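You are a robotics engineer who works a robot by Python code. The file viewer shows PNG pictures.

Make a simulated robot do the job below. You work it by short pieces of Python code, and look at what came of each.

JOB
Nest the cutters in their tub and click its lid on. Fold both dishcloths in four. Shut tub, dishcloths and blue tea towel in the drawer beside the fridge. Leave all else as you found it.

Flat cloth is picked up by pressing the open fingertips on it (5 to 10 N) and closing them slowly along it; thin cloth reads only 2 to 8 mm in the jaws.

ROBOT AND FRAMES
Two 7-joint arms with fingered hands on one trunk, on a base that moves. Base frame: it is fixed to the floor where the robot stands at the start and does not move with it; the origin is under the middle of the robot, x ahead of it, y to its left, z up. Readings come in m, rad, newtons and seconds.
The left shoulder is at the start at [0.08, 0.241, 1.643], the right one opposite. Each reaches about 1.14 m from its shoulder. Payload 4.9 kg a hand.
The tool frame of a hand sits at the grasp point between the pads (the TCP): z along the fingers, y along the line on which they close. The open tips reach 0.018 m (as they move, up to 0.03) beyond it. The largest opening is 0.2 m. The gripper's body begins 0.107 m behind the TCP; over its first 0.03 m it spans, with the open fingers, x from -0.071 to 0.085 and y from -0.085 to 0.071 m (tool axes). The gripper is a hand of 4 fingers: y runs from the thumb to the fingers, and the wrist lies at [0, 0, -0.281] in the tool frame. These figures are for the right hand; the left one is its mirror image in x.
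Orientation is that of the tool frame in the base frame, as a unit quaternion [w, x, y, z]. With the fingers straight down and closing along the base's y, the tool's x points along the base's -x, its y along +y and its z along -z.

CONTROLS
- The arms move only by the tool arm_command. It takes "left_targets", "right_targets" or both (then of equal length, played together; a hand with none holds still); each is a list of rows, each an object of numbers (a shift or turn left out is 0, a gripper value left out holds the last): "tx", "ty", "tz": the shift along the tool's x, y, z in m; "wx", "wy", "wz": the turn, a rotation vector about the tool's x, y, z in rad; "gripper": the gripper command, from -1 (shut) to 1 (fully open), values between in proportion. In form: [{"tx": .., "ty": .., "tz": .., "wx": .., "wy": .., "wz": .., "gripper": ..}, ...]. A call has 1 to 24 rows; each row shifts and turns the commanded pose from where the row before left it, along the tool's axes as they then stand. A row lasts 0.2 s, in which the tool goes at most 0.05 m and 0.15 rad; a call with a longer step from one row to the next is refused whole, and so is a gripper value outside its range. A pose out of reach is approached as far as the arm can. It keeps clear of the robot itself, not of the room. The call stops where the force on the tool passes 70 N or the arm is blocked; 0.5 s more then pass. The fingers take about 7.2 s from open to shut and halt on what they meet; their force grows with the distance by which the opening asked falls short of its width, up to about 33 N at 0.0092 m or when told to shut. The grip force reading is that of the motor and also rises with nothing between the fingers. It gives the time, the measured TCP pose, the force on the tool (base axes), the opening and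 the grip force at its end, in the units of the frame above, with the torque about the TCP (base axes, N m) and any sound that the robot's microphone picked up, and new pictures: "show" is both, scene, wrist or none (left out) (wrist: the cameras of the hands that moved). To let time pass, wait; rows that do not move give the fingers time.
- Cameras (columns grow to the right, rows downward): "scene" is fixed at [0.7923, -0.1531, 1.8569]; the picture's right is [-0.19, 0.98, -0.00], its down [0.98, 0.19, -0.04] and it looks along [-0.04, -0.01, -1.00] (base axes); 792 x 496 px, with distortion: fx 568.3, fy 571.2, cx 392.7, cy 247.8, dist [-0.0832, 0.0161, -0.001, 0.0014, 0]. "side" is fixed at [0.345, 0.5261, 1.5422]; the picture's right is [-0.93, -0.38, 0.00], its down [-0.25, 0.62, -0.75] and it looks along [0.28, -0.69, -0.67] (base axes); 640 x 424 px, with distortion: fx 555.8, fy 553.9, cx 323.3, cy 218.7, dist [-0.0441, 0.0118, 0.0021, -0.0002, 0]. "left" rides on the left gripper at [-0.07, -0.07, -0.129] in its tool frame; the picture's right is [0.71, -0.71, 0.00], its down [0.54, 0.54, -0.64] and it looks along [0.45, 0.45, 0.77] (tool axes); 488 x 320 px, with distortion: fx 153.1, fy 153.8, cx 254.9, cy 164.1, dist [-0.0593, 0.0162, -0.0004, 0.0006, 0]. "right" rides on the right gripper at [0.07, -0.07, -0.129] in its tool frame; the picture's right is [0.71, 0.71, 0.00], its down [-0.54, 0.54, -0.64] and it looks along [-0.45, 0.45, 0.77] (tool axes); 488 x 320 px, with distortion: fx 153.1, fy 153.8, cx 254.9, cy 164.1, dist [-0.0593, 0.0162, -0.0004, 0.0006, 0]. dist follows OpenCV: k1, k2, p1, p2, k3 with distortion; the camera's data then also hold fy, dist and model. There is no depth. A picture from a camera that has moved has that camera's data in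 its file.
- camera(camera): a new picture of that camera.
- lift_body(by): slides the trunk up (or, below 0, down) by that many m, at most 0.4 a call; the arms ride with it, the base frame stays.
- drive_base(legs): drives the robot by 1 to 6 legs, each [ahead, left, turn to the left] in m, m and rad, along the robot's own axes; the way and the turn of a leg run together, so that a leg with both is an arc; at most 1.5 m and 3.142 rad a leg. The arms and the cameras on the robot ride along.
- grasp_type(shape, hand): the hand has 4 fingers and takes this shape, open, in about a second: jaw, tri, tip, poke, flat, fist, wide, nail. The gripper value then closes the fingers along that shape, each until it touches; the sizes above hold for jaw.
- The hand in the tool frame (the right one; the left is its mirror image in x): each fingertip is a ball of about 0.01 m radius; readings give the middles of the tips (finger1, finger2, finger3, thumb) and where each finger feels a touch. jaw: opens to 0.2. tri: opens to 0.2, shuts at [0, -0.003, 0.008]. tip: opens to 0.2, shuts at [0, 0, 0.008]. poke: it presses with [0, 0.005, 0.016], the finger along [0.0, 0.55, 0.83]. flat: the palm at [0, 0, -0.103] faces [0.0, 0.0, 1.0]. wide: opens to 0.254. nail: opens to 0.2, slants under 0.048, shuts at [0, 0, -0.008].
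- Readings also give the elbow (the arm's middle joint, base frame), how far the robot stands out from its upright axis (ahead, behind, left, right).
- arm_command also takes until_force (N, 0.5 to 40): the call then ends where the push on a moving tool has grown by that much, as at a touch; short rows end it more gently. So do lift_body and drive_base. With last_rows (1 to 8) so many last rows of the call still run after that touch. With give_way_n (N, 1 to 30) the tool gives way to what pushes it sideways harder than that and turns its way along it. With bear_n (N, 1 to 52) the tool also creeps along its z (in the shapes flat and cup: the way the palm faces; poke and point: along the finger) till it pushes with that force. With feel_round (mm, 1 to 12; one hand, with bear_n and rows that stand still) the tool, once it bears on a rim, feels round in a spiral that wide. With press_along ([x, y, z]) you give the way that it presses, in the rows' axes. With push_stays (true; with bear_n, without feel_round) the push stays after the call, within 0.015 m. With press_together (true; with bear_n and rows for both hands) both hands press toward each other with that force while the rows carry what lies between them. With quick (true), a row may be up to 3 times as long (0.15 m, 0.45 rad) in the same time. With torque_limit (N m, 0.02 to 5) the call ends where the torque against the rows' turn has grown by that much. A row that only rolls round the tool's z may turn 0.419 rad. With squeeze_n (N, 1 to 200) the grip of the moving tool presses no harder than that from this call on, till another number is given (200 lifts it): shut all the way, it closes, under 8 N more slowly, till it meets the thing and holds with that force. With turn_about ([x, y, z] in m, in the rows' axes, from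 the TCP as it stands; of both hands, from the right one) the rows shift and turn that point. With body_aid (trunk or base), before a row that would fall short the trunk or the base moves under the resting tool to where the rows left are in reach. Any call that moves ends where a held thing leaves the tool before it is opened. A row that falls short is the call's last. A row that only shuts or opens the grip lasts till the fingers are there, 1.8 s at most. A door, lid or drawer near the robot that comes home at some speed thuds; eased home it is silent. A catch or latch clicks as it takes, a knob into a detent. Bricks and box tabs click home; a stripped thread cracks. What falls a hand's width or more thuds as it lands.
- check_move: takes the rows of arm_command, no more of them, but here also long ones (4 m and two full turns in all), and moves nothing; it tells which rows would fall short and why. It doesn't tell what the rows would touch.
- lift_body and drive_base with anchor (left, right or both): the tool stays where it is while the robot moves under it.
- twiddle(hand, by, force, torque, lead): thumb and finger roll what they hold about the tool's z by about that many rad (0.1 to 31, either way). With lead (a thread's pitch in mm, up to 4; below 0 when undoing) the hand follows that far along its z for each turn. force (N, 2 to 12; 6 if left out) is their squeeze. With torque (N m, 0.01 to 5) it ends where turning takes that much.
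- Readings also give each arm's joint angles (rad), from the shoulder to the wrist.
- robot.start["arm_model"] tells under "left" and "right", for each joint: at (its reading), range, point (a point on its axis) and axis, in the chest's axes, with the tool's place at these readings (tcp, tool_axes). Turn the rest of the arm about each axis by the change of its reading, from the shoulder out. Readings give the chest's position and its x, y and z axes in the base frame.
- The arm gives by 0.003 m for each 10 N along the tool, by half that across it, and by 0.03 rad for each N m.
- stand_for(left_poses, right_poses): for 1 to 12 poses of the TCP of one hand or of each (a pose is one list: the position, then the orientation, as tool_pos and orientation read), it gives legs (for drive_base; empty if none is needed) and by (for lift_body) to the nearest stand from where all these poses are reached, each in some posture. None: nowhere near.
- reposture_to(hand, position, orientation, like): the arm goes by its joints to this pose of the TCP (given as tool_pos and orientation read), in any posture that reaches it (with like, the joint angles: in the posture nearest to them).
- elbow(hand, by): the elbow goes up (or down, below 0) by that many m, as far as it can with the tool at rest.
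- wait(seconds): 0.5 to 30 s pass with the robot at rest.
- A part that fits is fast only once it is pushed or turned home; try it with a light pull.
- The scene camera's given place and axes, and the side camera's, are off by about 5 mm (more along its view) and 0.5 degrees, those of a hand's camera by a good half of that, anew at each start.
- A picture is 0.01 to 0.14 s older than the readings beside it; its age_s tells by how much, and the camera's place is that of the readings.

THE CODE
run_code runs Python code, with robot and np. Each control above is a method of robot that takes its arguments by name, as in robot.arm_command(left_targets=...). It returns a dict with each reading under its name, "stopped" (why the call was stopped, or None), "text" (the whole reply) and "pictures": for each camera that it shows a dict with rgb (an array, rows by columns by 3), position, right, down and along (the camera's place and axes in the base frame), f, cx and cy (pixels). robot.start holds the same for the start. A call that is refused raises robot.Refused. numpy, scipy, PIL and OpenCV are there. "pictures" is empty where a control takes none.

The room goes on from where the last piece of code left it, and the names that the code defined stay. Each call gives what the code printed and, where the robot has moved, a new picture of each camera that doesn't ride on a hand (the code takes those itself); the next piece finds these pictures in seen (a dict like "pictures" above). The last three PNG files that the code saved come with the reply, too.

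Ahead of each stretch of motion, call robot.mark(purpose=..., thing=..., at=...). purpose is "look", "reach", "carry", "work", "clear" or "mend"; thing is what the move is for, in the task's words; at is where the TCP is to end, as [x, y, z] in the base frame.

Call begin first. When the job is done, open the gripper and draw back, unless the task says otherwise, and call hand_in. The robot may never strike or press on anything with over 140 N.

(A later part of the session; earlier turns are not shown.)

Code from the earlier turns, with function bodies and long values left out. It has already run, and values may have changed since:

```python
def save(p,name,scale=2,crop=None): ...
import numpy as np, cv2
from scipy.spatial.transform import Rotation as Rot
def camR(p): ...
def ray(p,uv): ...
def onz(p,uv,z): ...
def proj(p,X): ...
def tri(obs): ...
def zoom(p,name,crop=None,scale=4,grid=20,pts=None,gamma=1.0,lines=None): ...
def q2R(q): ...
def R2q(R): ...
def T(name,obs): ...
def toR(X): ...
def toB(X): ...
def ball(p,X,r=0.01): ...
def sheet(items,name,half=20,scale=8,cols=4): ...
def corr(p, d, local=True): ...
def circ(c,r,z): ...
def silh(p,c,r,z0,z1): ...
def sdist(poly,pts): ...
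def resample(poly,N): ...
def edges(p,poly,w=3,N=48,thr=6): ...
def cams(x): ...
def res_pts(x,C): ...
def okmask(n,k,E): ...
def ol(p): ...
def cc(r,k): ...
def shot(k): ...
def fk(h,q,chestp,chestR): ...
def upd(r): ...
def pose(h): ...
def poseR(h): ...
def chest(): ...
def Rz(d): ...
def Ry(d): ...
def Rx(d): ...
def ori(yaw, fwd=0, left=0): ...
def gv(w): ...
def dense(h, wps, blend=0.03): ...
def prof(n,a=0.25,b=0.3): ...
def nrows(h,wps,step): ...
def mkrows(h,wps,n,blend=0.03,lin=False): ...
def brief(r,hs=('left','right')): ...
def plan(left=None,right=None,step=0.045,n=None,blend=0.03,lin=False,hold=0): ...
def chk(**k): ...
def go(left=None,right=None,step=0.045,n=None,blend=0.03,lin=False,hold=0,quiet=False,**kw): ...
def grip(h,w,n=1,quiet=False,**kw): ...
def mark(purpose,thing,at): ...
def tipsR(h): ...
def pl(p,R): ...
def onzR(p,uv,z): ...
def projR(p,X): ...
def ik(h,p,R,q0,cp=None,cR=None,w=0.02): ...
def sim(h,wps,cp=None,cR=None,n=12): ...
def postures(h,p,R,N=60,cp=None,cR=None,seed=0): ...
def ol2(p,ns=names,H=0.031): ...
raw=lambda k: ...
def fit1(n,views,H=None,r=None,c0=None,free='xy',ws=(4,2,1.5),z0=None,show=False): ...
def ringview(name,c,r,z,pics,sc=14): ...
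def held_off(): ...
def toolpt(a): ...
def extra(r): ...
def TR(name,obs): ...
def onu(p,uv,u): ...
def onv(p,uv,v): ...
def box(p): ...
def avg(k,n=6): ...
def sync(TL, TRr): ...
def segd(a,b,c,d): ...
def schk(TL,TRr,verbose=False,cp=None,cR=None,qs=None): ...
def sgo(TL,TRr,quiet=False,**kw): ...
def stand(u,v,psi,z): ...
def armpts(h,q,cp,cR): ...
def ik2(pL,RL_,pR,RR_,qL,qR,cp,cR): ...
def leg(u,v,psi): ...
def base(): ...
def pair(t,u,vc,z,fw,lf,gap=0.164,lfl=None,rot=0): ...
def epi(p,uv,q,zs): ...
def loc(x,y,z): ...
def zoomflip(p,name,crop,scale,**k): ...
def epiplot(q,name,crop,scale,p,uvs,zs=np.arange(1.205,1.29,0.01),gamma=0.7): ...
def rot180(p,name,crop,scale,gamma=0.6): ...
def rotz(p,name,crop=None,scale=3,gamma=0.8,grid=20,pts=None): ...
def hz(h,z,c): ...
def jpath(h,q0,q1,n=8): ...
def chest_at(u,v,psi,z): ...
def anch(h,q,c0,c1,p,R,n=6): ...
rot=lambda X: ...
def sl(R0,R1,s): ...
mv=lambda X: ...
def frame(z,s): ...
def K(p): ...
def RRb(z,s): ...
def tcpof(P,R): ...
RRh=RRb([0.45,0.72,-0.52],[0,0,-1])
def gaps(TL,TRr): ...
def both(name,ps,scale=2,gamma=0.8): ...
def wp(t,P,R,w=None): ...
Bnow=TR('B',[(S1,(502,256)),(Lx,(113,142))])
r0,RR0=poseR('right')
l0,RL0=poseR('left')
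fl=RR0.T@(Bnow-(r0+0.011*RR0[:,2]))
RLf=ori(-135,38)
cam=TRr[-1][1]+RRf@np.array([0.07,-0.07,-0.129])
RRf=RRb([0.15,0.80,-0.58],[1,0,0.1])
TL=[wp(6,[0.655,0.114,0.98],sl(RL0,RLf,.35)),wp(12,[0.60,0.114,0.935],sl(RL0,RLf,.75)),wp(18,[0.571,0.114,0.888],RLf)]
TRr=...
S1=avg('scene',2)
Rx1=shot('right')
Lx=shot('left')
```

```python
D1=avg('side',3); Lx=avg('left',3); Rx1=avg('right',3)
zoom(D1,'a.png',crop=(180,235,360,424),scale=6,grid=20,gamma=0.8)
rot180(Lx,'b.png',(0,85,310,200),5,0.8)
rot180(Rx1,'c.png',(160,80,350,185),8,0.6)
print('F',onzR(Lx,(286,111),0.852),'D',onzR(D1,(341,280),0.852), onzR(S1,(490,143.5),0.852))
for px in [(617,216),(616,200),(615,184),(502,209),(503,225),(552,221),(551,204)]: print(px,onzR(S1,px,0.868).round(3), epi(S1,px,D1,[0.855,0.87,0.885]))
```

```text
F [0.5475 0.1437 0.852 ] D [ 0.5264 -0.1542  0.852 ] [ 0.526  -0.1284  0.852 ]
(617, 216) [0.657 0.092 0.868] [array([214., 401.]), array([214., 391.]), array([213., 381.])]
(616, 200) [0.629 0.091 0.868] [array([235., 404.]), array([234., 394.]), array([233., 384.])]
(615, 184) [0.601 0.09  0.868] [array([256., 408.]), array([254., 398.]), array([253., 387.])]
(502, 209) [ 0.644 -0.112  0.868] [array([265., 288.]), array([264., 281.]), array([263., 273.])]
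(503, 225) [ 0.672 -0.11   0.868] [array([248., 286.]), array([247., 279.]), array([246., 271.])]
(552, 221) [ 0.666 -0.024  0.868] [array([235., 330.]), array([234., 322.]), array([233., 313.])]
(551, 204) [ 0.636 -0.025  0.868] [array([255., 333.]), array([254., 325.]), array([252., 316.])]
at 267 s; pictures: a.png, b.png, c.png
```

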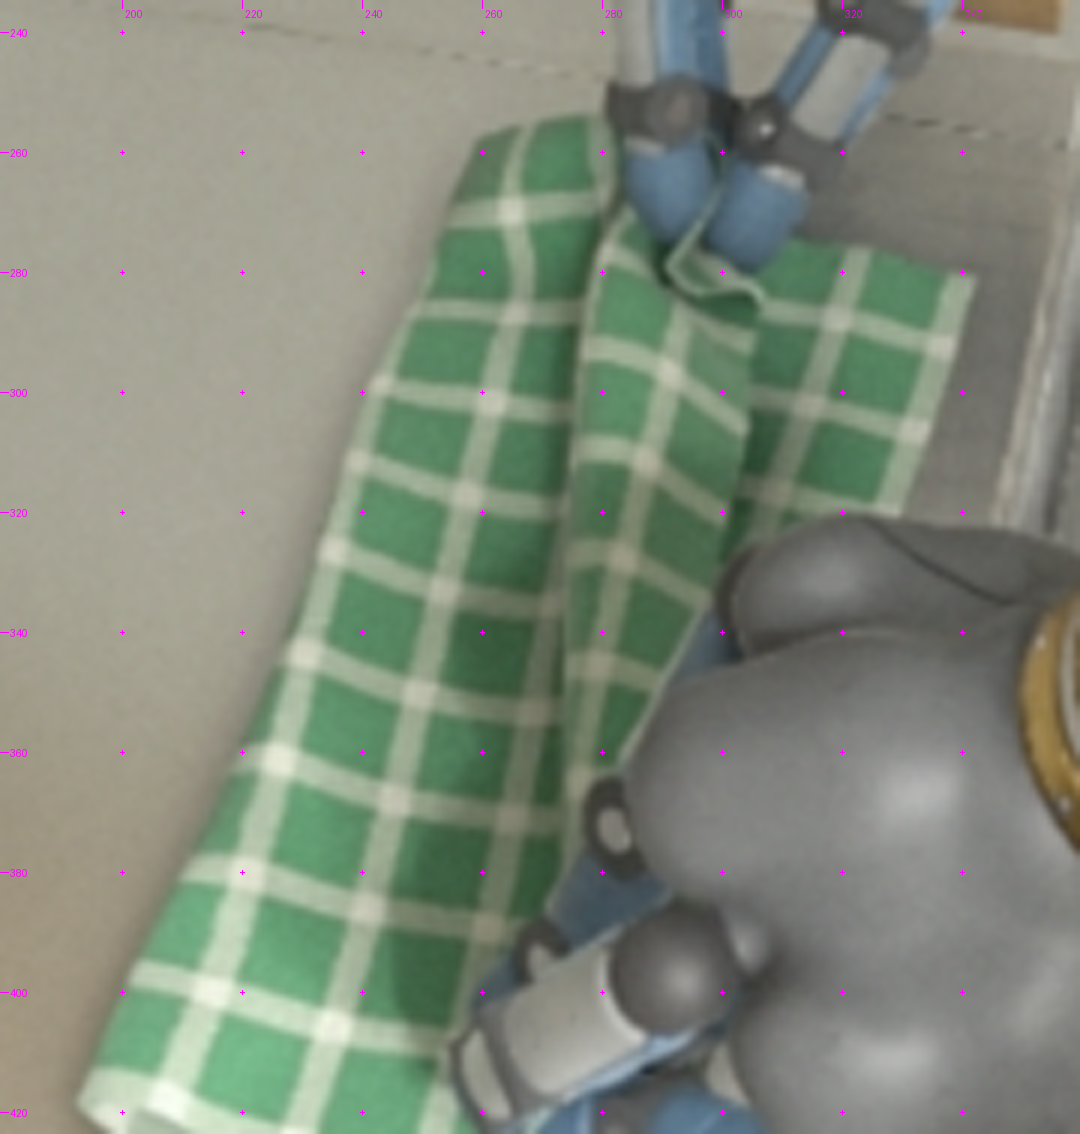

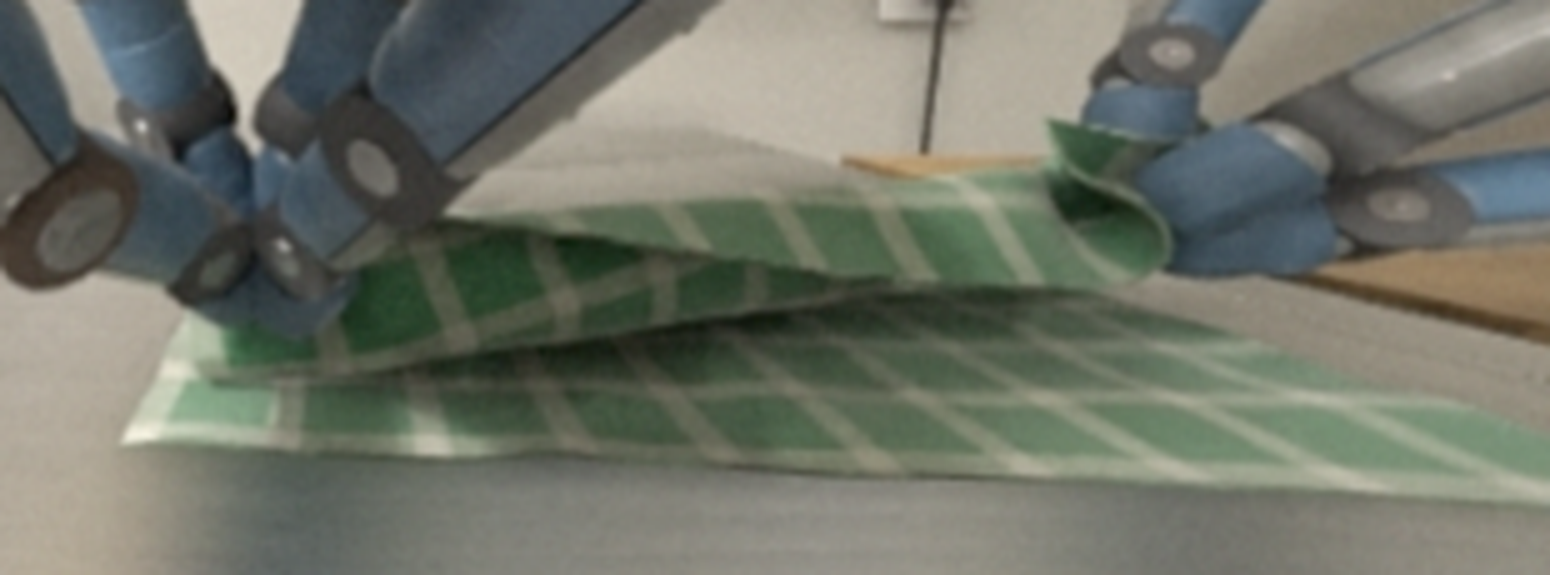

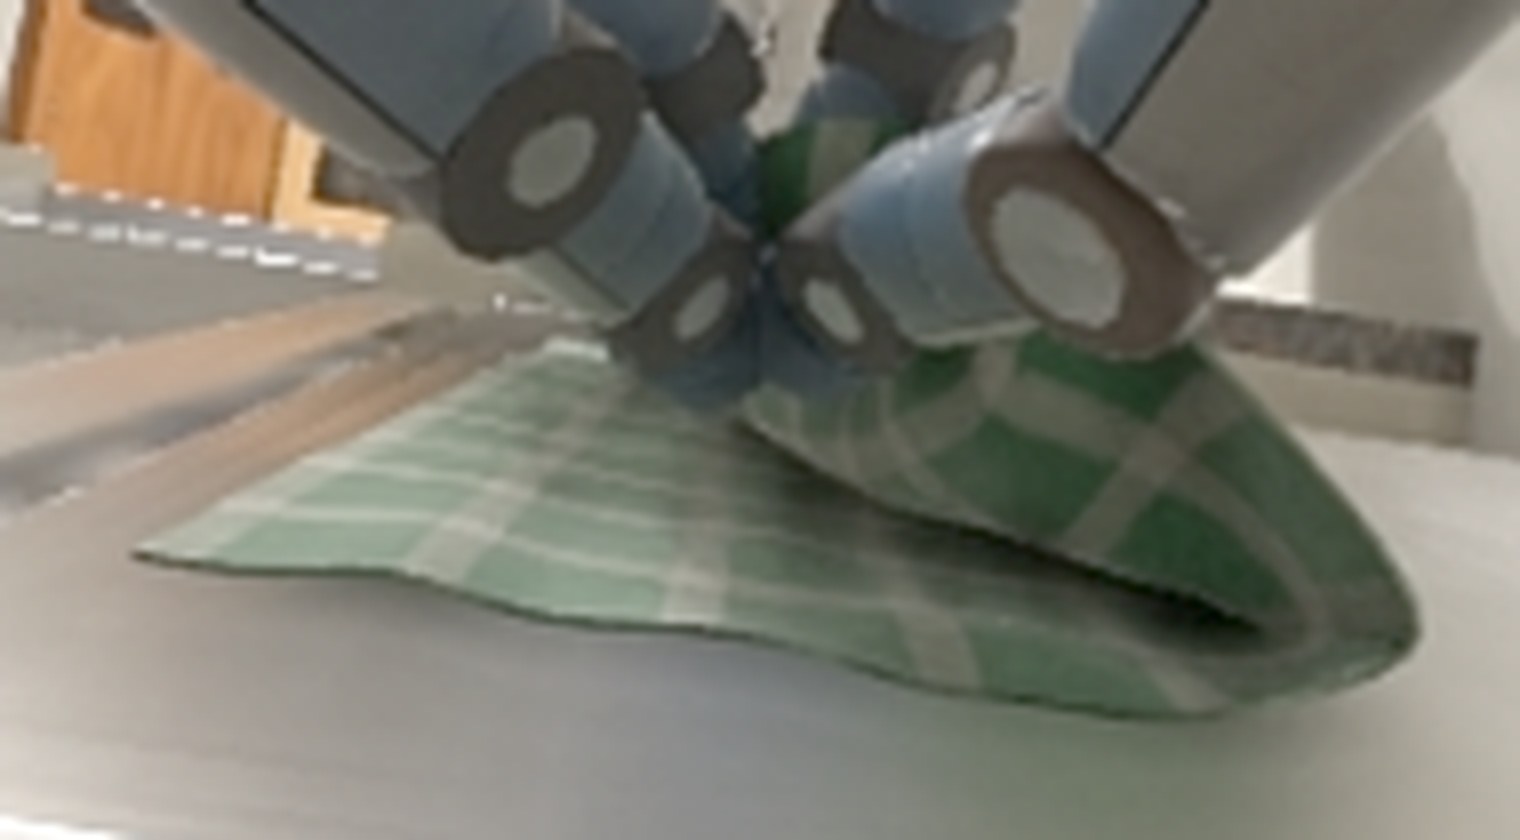

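```python
RLg=ori(-135,45)
TL=[wp(4,[0.625,0.112,0.94],ori(-135,32)),wp(8,[0.69,0.108,0.955],ori(-135,30)),wp(11,[0.685,0.108,0.93],ori(-135,34)),wp(15,[0.63,0.112,0.895],ori(-135,42)),wp(20,[0.577,0.114,0.875],RLg)]
TRr=[wp(4,[0.61,-0.124,0.91],RRf),wp(8,[0.64,-0.122,0.915],RRf),wp(11,[0.638,-0.123,0.908],RRf),wp(15,[0.615,-0.125,0.895],RRf),wp(20,[0.587,-0.127,0.885],RRf)]
q=schk(TL,TRr); print(gaps(TL,TRr), (TL[-1][1]+RLg@np.array([-0.07,-0.07,-0.129])).round(3))
mark('work','green dishcloth',list(TL[-1][1]))
r=sgo(TL,TRr)
S1=avg('scene',2); D1=shot('side'); Rx1=shot('right'); Lx=shot('left')
zoom(S1,'a.png',crop=(440,110,700,260),scale=6,grid=20,gamma=0.9)
rot180(Lx,'b.png',(0,85,310,200),5,0.8)
rot180(Rx1,'c.png',(160,80,350,185),8,0.6)
```

```text
left 20 max step 0.025 0.041
right 20 max step 0.01 0.002
min hand gap 0.283
['every row is in reach']
[0.238, 0.238, 0.238, 0.238, 0.238, 0.238, 0.239, 0.239, 0.238, 0.237, 0.237, 0.236, 0.236, 0.237, 0.237, 0.238, 0.239, 0.24, 0.241, 0.241] [0.408 0.114 0.904]
t=271.8 stopped: None {}
  left pos [0.5703 0.1147 0.8816] F [ 0.1 -2.3 -0.2] w 0.0 gf 20.2 elb [0.105 0.414 1.198] {}
  right pos [ 0.5853 -0.1364  0.8915] F [ 0.7 -0.2  1.7] w 0.0 gf 20.2 elb [ 0.17  -0.246  1.205] {}
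at 272 s; pictures: scene, side, a.png, b.png, c.png
```

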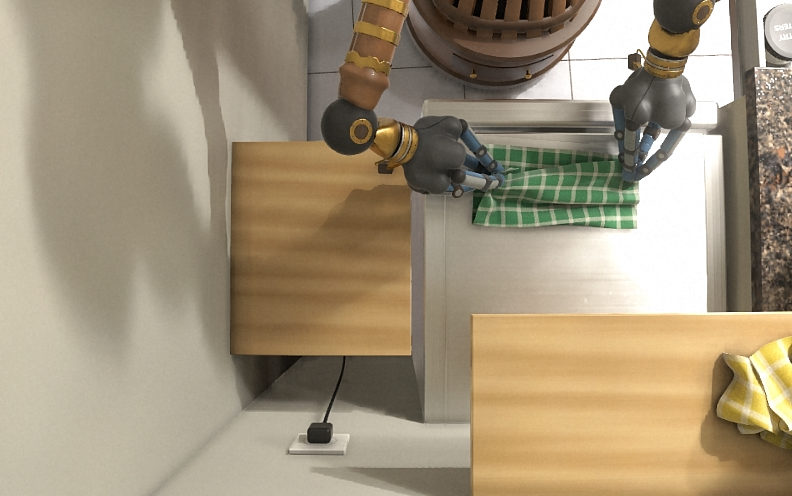

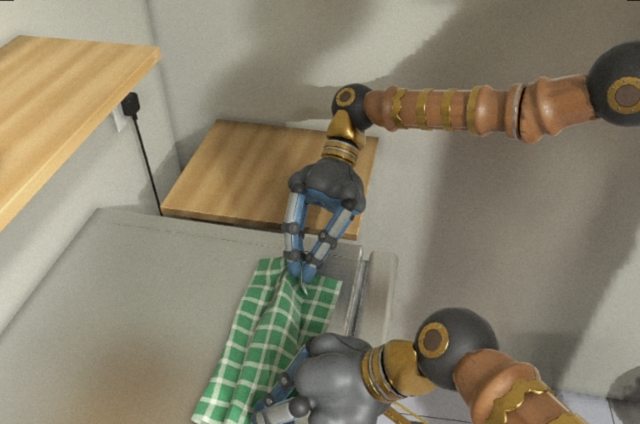

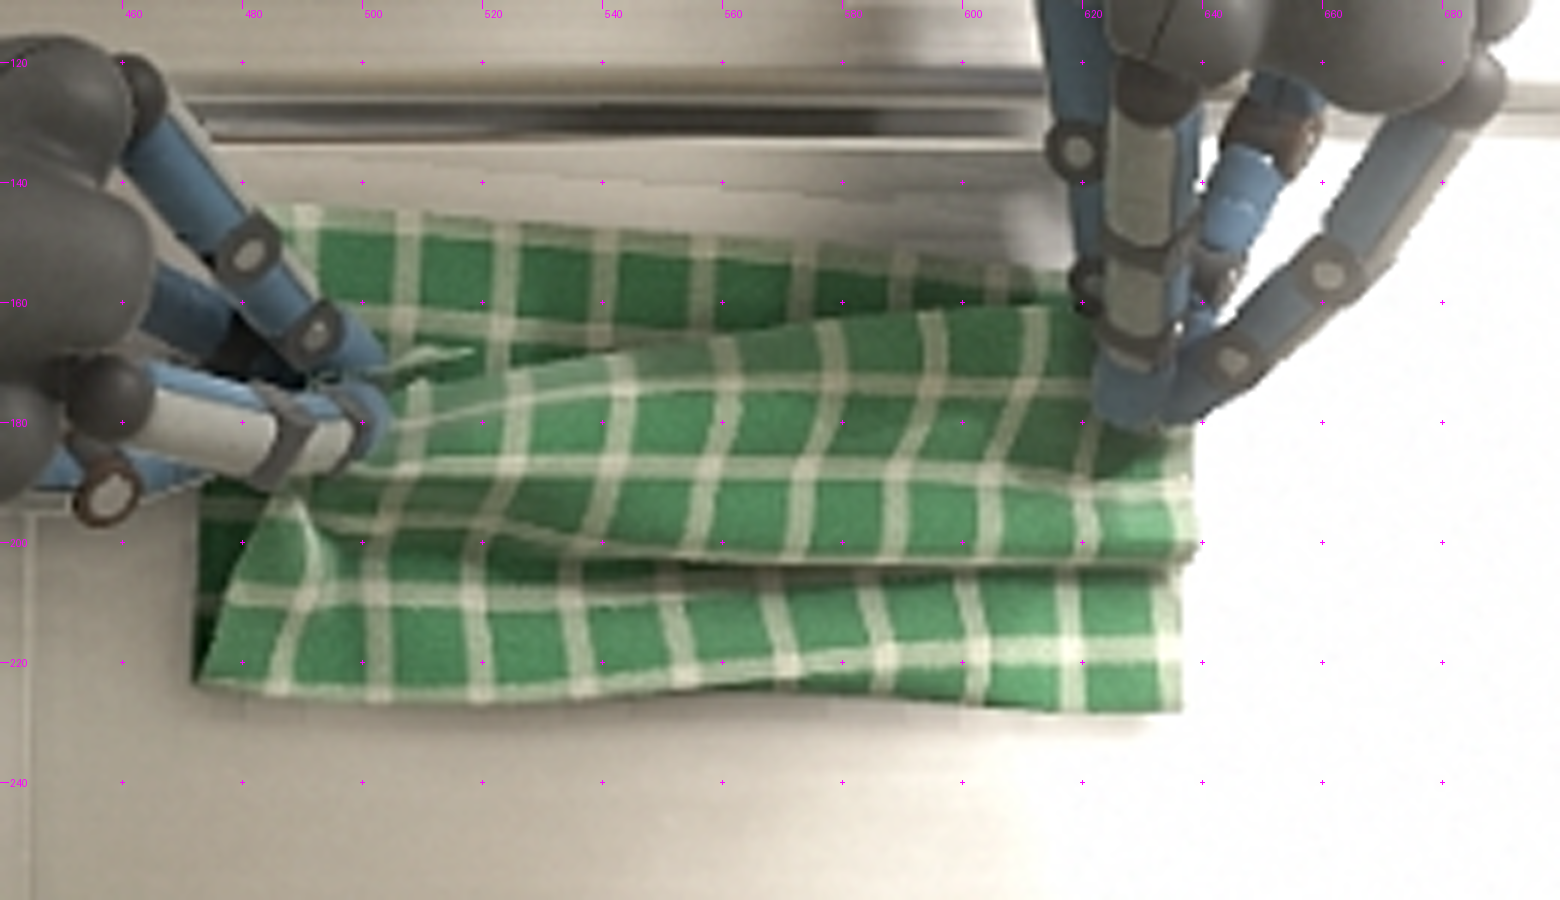

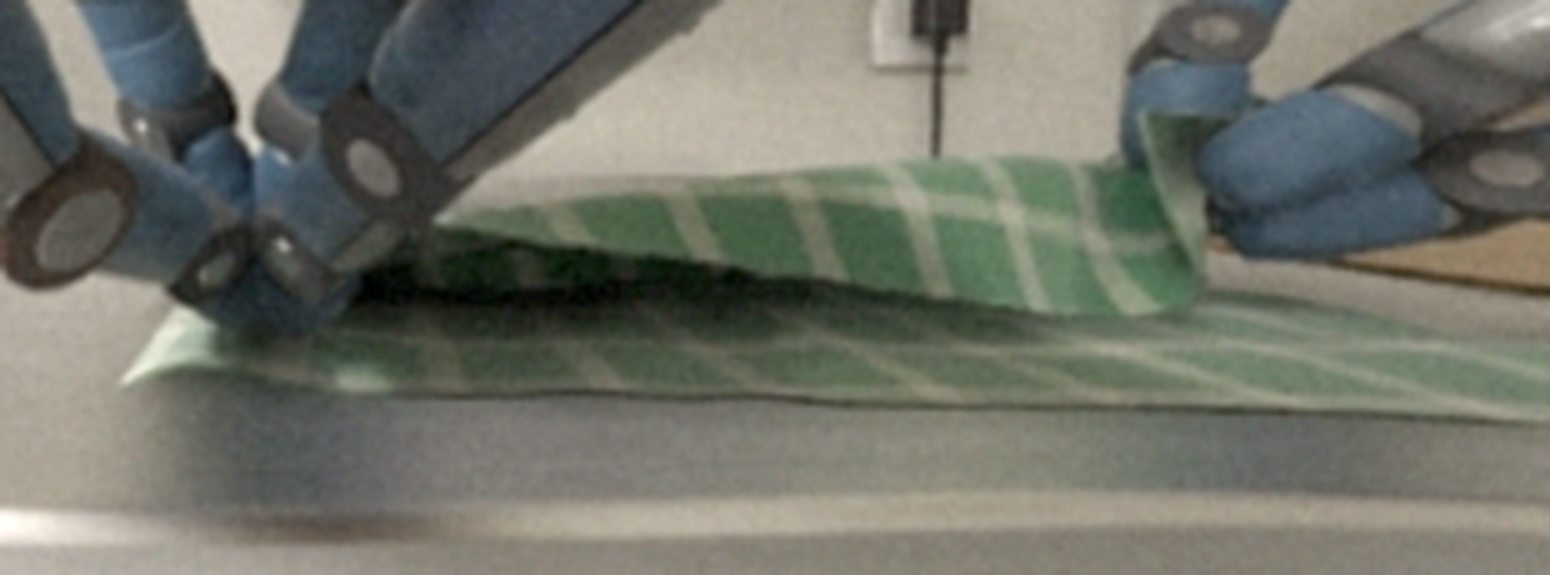

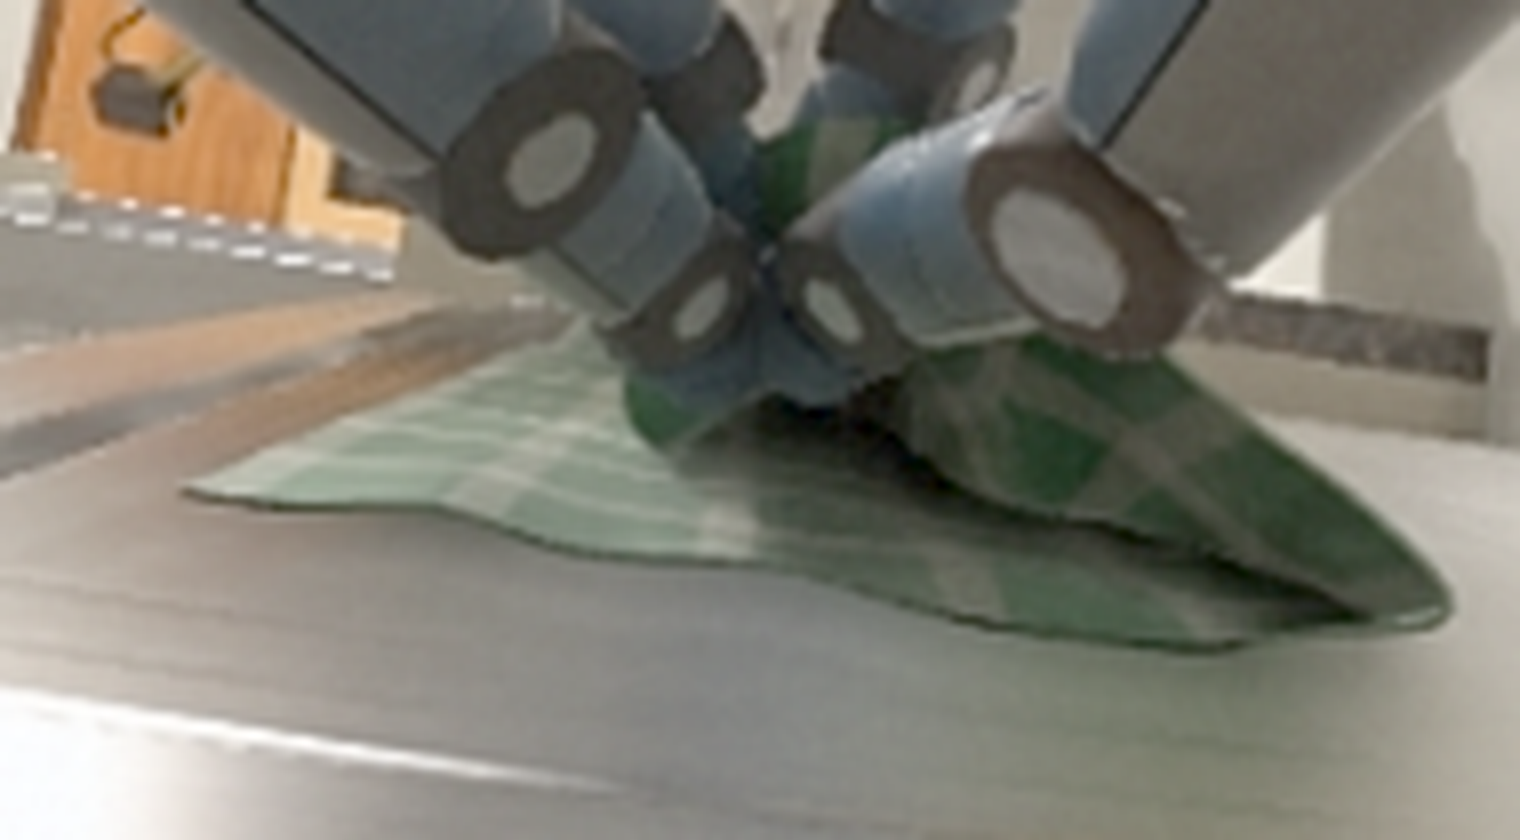

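```python
TL=[wp(5,[0.625,0.113,0.968],ori(-135,32)),wp(9,[0.69,0.11,0.997],ori(-135,22)),wp(13,[0.738,0.106,0.965],ori(-135,20)),wp(16,[0.695,0.108,0.955],ori(-135,26)),wp(19,[0.64,0.111,0.933],ori(-135,34)),wp(22,[0.598,0.113,0.902],ori(-135,41)),wp(24,[0.58,0.114,0.879],RLg)]
RRm=sl(RRh,RRf,0.7)
TRr=[wp(5,[0.62,-0.118,0.925],sl(RRf,RRm,.6)),wp(9,[0.66,-0.117,0.946],RRm),wp(13,[0.678,-0.119,0.94],RRm),wp(16,[0.655,-0.121,0.933],RRm),wp(19,[0.62,-0.124,0.916],sl(RRf,RRm,.6)),wp(22,[0.595,-0.126,0.897],sl(RRf,RRm,.2)),wp(24,[0.585,-0.127,0.886],RRf)]
q=schk(TL,TRr); print(gaps(TL,TRr))
mark('mend','green dishcloth',list(TL[-1][1]))
r=sgo(TL,TRr)
S1=avg('scene',2); D1=shot('side'); Rx1=shot('right'); Lx=shot('left')
zoom(S1,'a.png',crop=(440,110,700,260),scale=6,grid=20,gamma=0.9)
rot180(Lx,'b.png',(0,85,310,200),5,0.8)
rot180(Rx1,'c.png',(160,80,350,185),8,0.6)
```

```text
left 24 max step 0.028 0.059
right 24 max step 0.014 0.097
min hand gap 0.284
['every row is in reach']
[0.241, 0.239, 0.237, 0.235, 0.235, 0.235, 0.235, 0.235, 0.235, 0.234, 0.234, 0.234, 0.234, 0.234, 0.234, 0.234, 0.234, 0.235, 0.236, 0.237, 0.238, 0.239, 0.24, 0.241]
t=277.1 stopped: None {}
  left pos [0.5716 0.1139 0.8875] F [ 0.5 -1.6  1.8] w 0.0 gf 19.6 elb [0.098 0.411 1.195] {}
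  right pos [ 0.5837 -0.1362  0.8926] F [-0.  -1.1  1.9] w 0.0 gf 19.9 elb [ 0.166 -0.242  1.203] {}
at 278 s; pictures: scene, side, a.png, b.png, c.png
```

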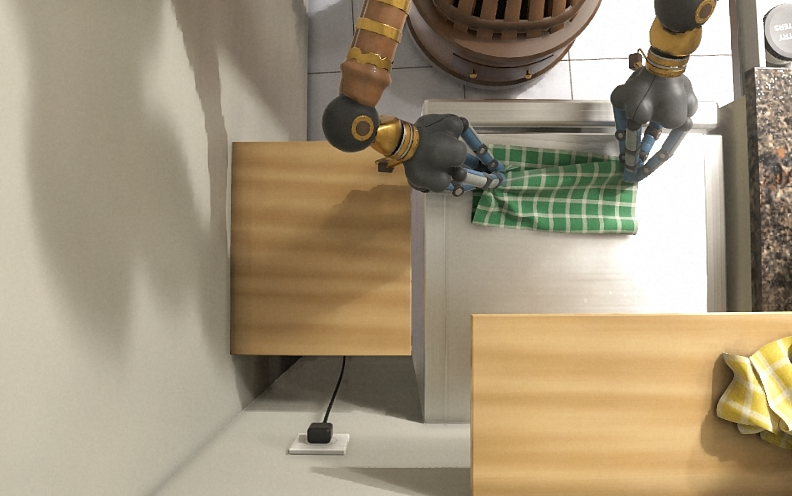

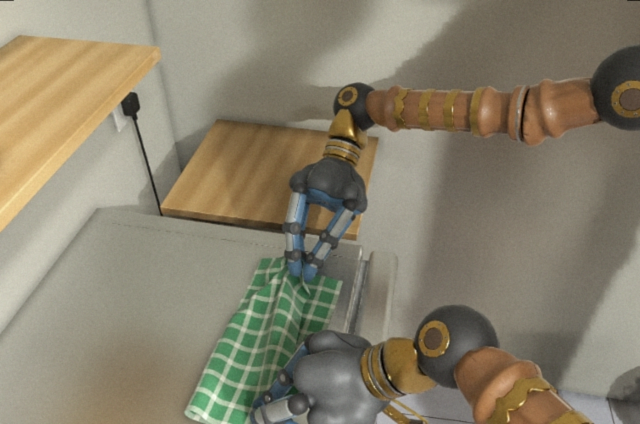

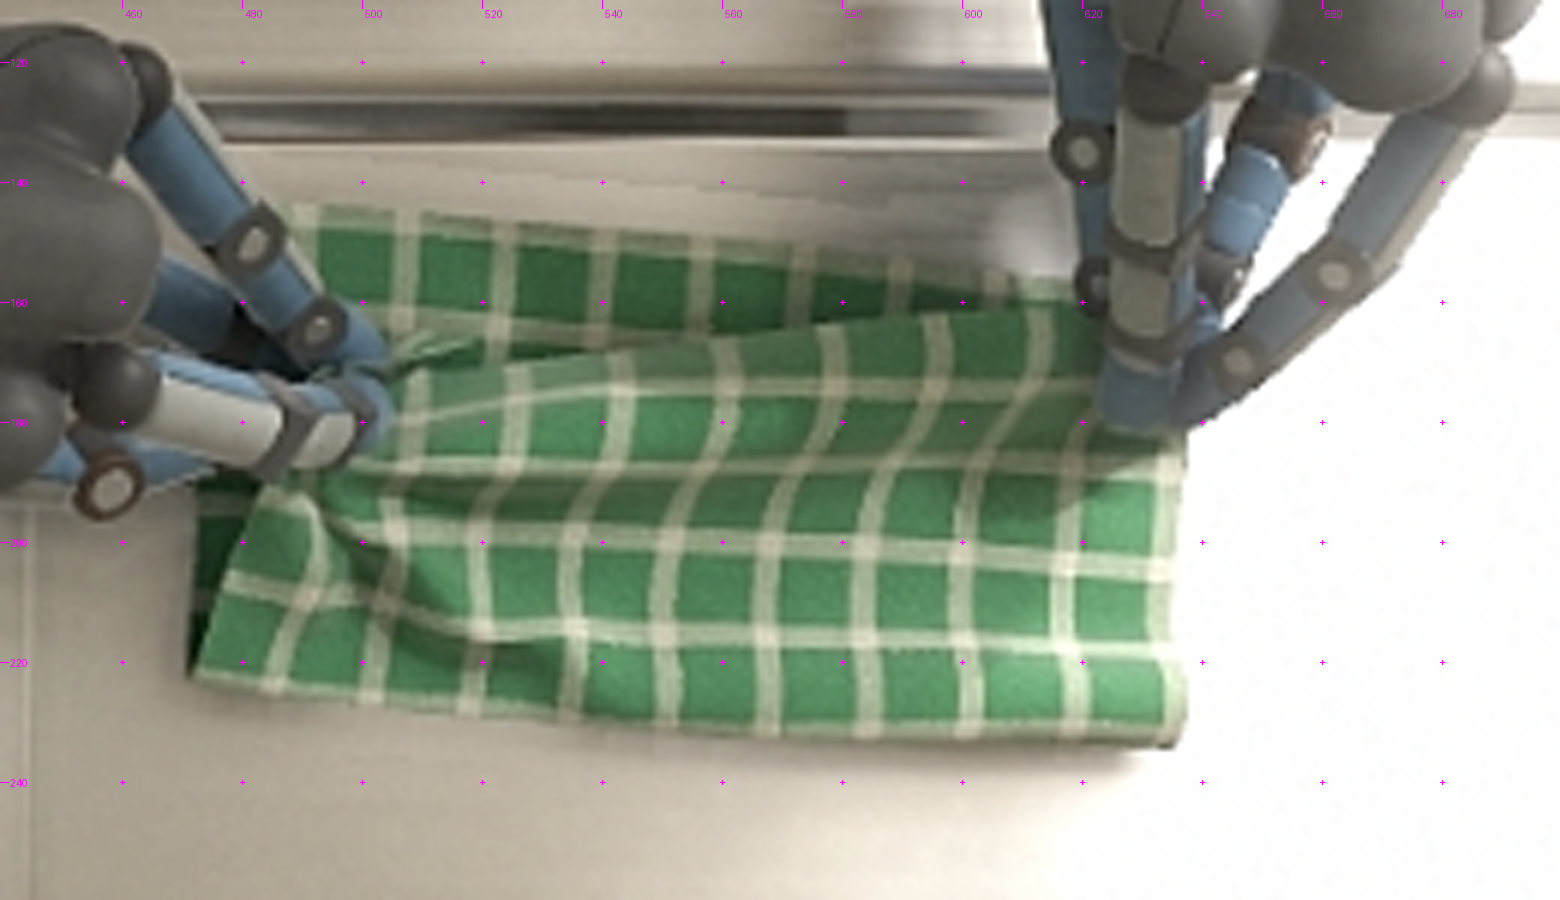

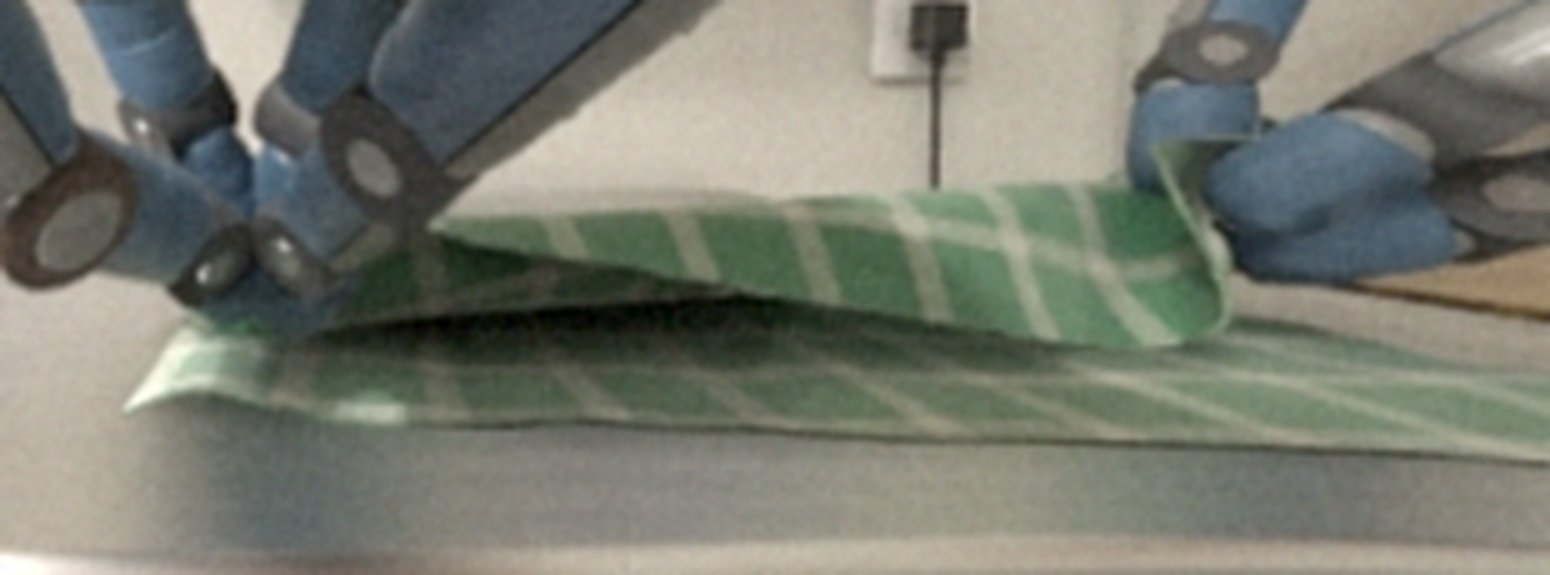

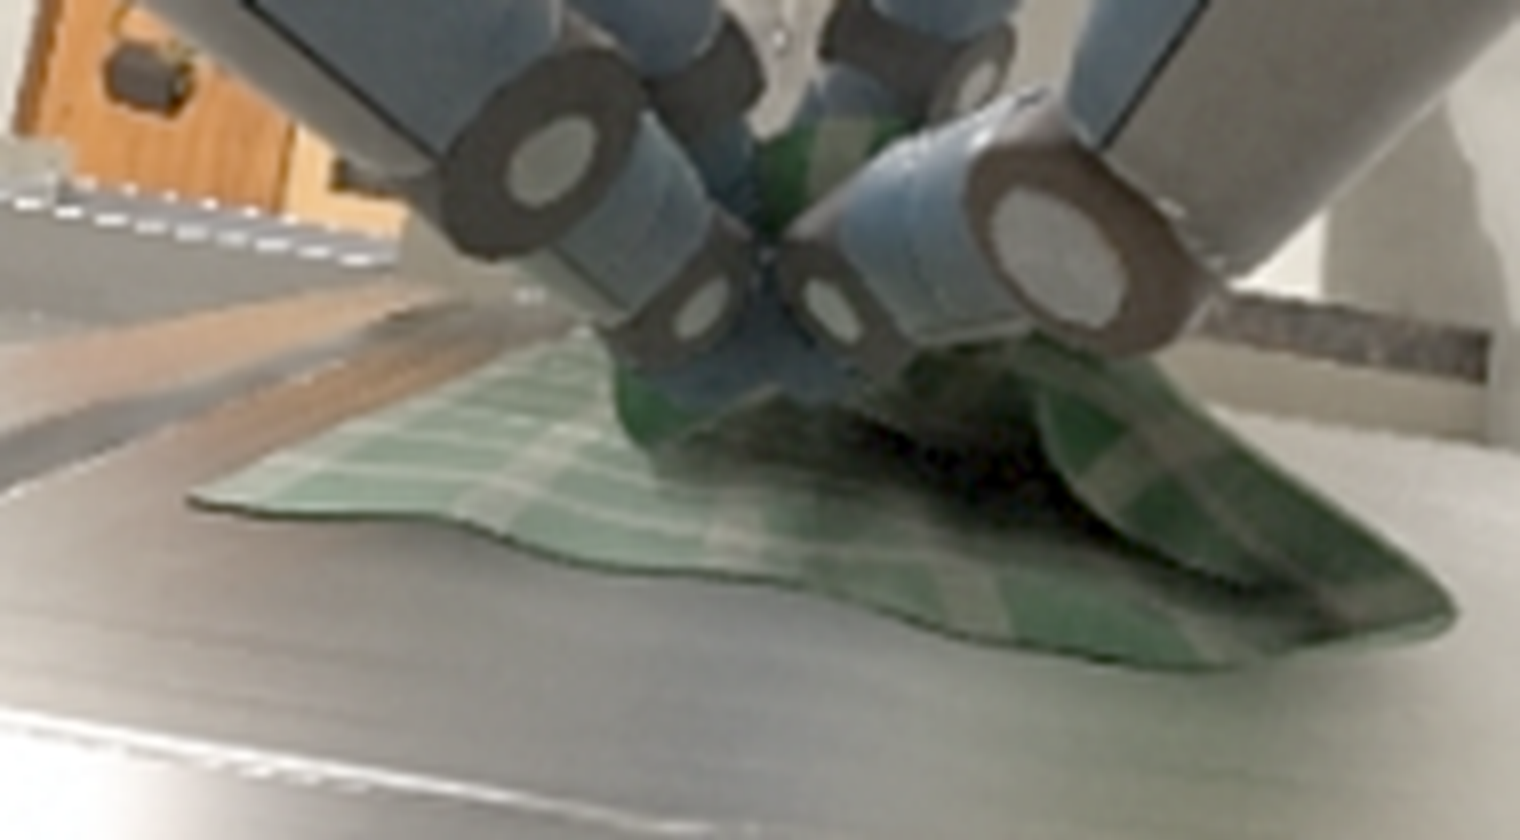

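```python
l0,RL0=poseR('left'); r0,RR0=poseR('right')
TL=[(6,l0,RL0,0.035),(9,l0+[-0.03,0.015,0.015],RL0,0.035),(14,np.array([0.56,0.17,0.97]),ori(-135,20),0.05)]
TRr=[(6,r0,RR0,0.03),(10,r0+[-0.01,-0.05,0.008],RR0,0.03),(14,r0+[-0.02,-0.10,0.07],RR0,0.03)]
schk(TL,TRr)
mark('clear','green dishcloth',list(TL[-1][1]))
r=sgo(TL,TRr)
S1=avg('scene',2); D1=shot('side'); Rx1=shot('right'); Lx=shot('left')
zoom(S1,'a.png',crop=(440,110,700,260),scale=6,grid=20,gamma=0.9)
both('b.png',[Lx,Rx1],1.6)
```

```text
left 14 max step 0.022 0.132
right 14 max step 0.027 0.0
min hand gap 0.293
['every row is in reach']
t=281.5 stopped: None {}
  left pos [0.5607 0.1696 0.9702] F [ 0.  -0.8  0.7] w 0.0505 gf 0.2 elb [0.17  0.466 1.259] {}
  right pos [ 0.5629 -0.2367  0.9629] F [-1.7 -0.5  1.3] w 0.0298 gf 0.1 elb [ 0.152 -0.271  1.197] {}
at 282 s; pictures: scene, side, a.png, b.png
```

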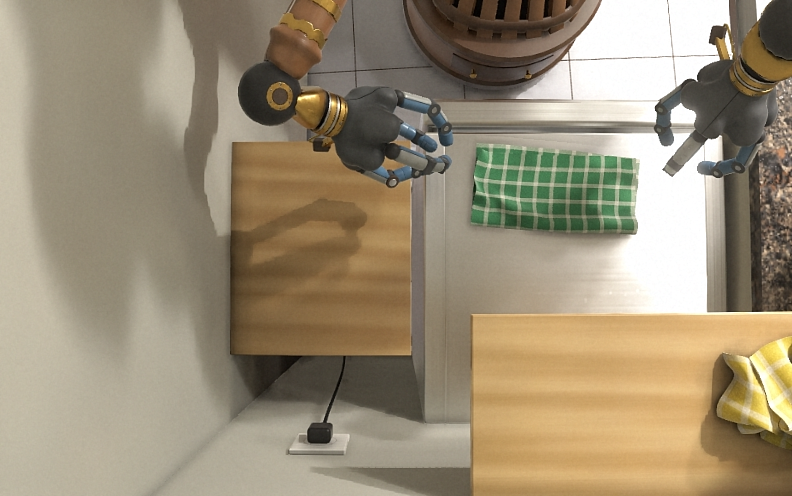

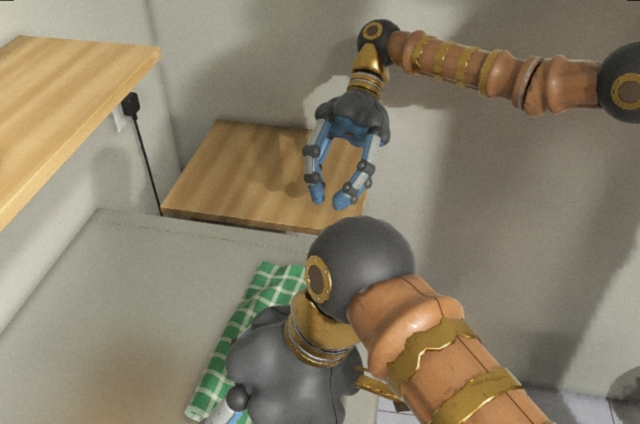

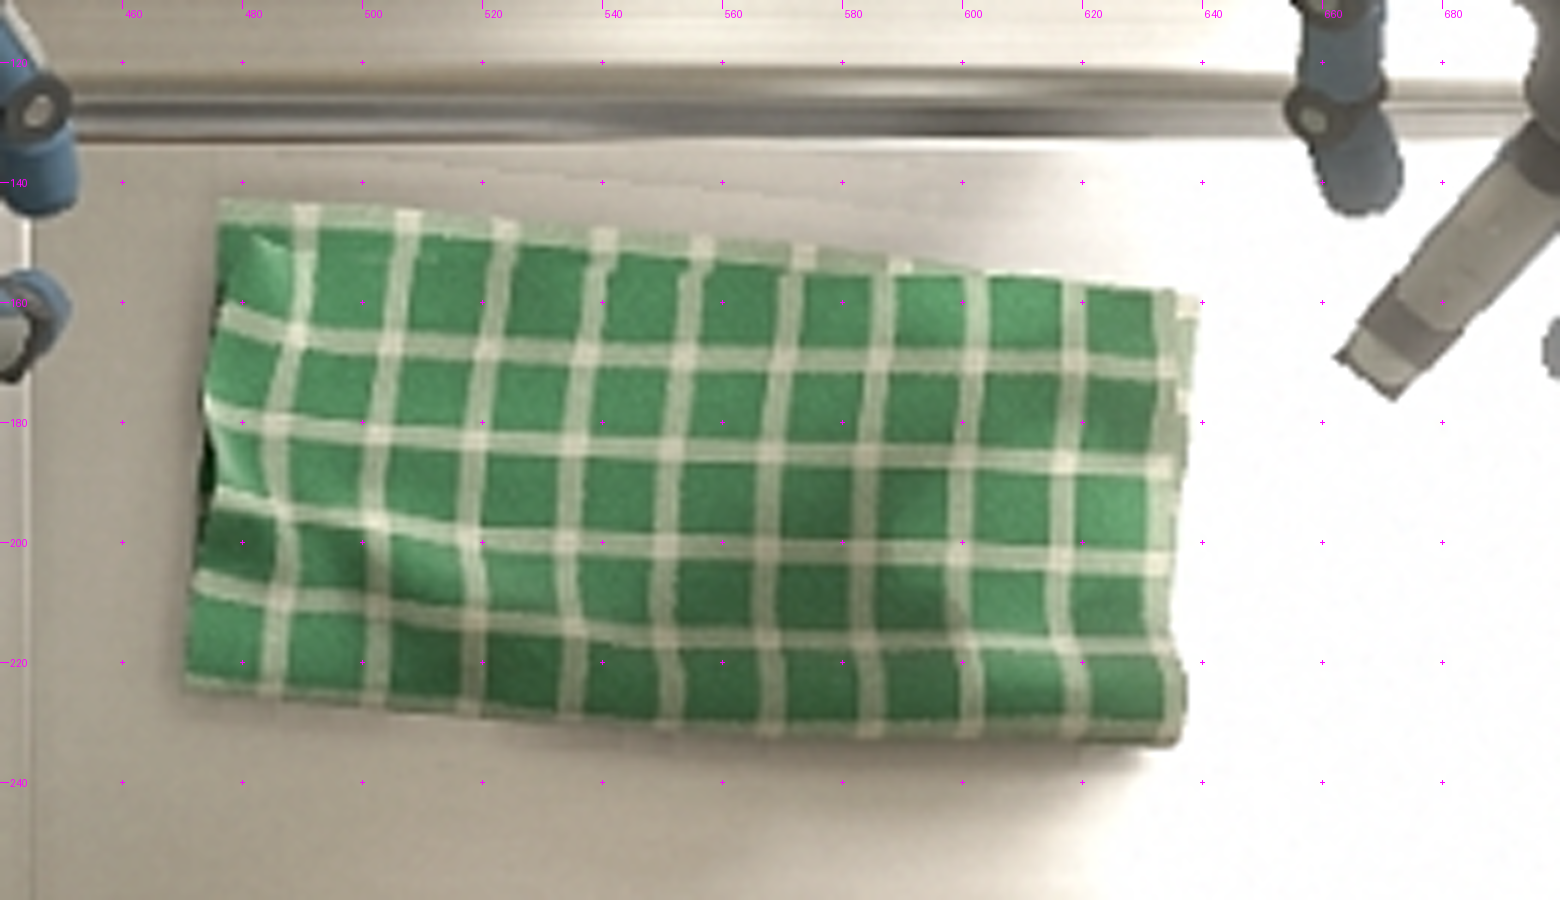

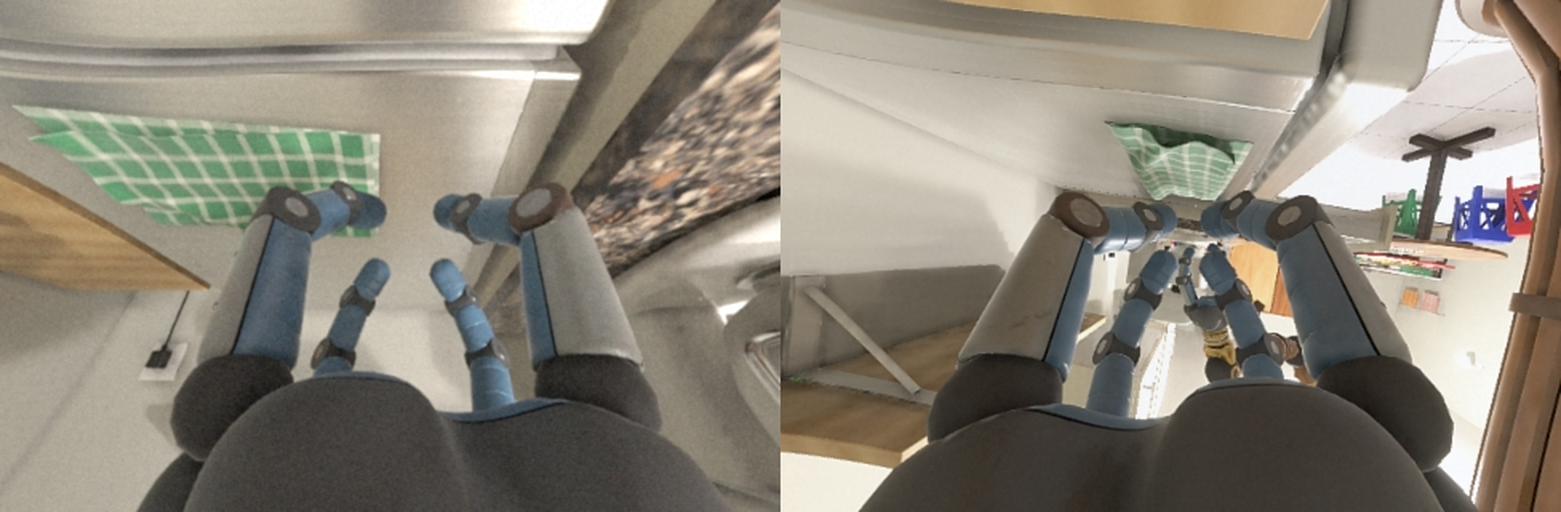

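```python
S1=avg('scene',4); Lx=avg('left',3)
zoom(Lx,'a.png',crop=(180,70,260,165),scale=10,grid=10,gamma=0.9)
Fc=onzR(Lx,(237,84),0.852); Ft=onzR(S1,(639.5,158.5),0.853); Fo=onzR(S1,(636,234),0.858); Dc=onzR(S1,(476,143),0.852); Do=onzR(S1,(470,225),0.855); print(Fc,Ft,Fo,Dc,Do,onzR(S1,(636,195),0.855))
ev=(Ft+Fo)/2-(Dc+Do)/2; ev[2]=0; Ls=np.linalg.norm(ev); ev/=Ls; eu=np.array([ev[1],-ev[0],0]); ang=-np.degrees(np.arctan2(ev[0],ev[1])); print(Ls,ang)
Pm=(Ft+Fo)/2-0.020*ev; Pm[2]=0.8505+0.0195+0.002
Rp=Rz(ang)@ori(-45,0,-4); print(Pm,Rp[:,2])
r0,RR0=poseR('right'); l0,RL0=poseR('left')
hov=Pm+[0,0,0.11+0.02]
TL=[(10,np.array([0.50,0.31,1.12]),ori(-135,15),0.05),(18,np.array([0.50,0.31,1.12]),ori(-135,15),0.05)]
TRr=[(9,np.array([0.59,-0.07,1.01]),sl(RR0,Rp,.5),0.05),(18,hov,Rp,0.065)]
q=schk(TL,TRr,verbose=3)
```

```text
[0.5532 0.1425 0.852 ] [0.5523 0.142  0.853 ] [0.6881 0.1302 0.858 ] [ 0.5251 -0.1535  0.852 ] [ 0.6712 -0.1661  0.855 ] [0.6183 0.133  0.855 ]
0.2966997016876889 -4.2643526037961035
[0.6187 0.1162 0.872 ] [-0.0052 -0.0696 -0.9976]
left 18 max step 0.032 0.012
right 18 max step 0.028 0.139
min hand gap 0.225
['every row is in reach']
3  [0.55 0.2  1.  ] [ 0.9  0.8 -1.7  1.8  0.5 -1.4  0.1] 0.00 el [0.16 0.49 1.27] | [ 0.57 -0.21  0.98] [ 0.1  0.3  0.4  1.3  0.8 -1.7 -2.5] 0.00 el [ 0.13 -0.25  1.18] | 0.55
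6  [0.52 0.26 1.07] [ 1.1  0.8 -1.7  1.9  0.6 -1.5  0. ] 0.00 el [0.14 0.54 1.29] | [ 0.58 -0.14  1.  ] [-0.1  0.3  0.3  1.5  0.6 -1.6 -2. ] 0.00 el [ 0.09 -0.21  1.17] | 0.55
9  [0.5  0.31 1.12] [ 1.2  0.9 -1.6  2.   0.8 -1.6 -0. ] 0.00 el [0.12 0.57 1.31] | [ 0.59 -0.07  1.01] [-0.3  0.3  0.2  1.6  0.3 -1.5 -1.4] 0.00 el [ 0.1  -0.18  1.17] | 0.50
12  [0.5  0.31 1.12] [ 1.2  0.9 -1.6  2.   0.8 -1.6 -0. ] 0.00 el [0.12 0.58 1.31] | [0.6  0.   1.01] [-0.4  0.4  0.2  1.5  0.  -1.6 -0.9] 0.00 el [ 0.14 -0.14  1.19] | 0.39
15  [0.5  0.31 1.12] [ 1.2  0.9 -1.6  2.   0.8 -1.6 -0. ] 0.00 el [0.12 0.58 1.31] | [0.61 0.08 1.  ] [-0.5  0.6  0.2  1.1 -0.1 -1.7 -0.5] 0.00 el [ 0.21 -0.07  1.26] | 0.29
18  [0.5  0.31 1.12] [ 1.2  0.9 -1.6  2.   0.8 -1.6 -0. ] 0.00 el [0.12 0.58 1.31] | [0.62 0.12 1.  ] [-0.6  0.8  0.2  0.8 -0.2 -1.6 -0.3] 0.00 el [ 0.24 -0.04  1.31] | 0.26
at 282 s; pictures: scene, side, a.png
```

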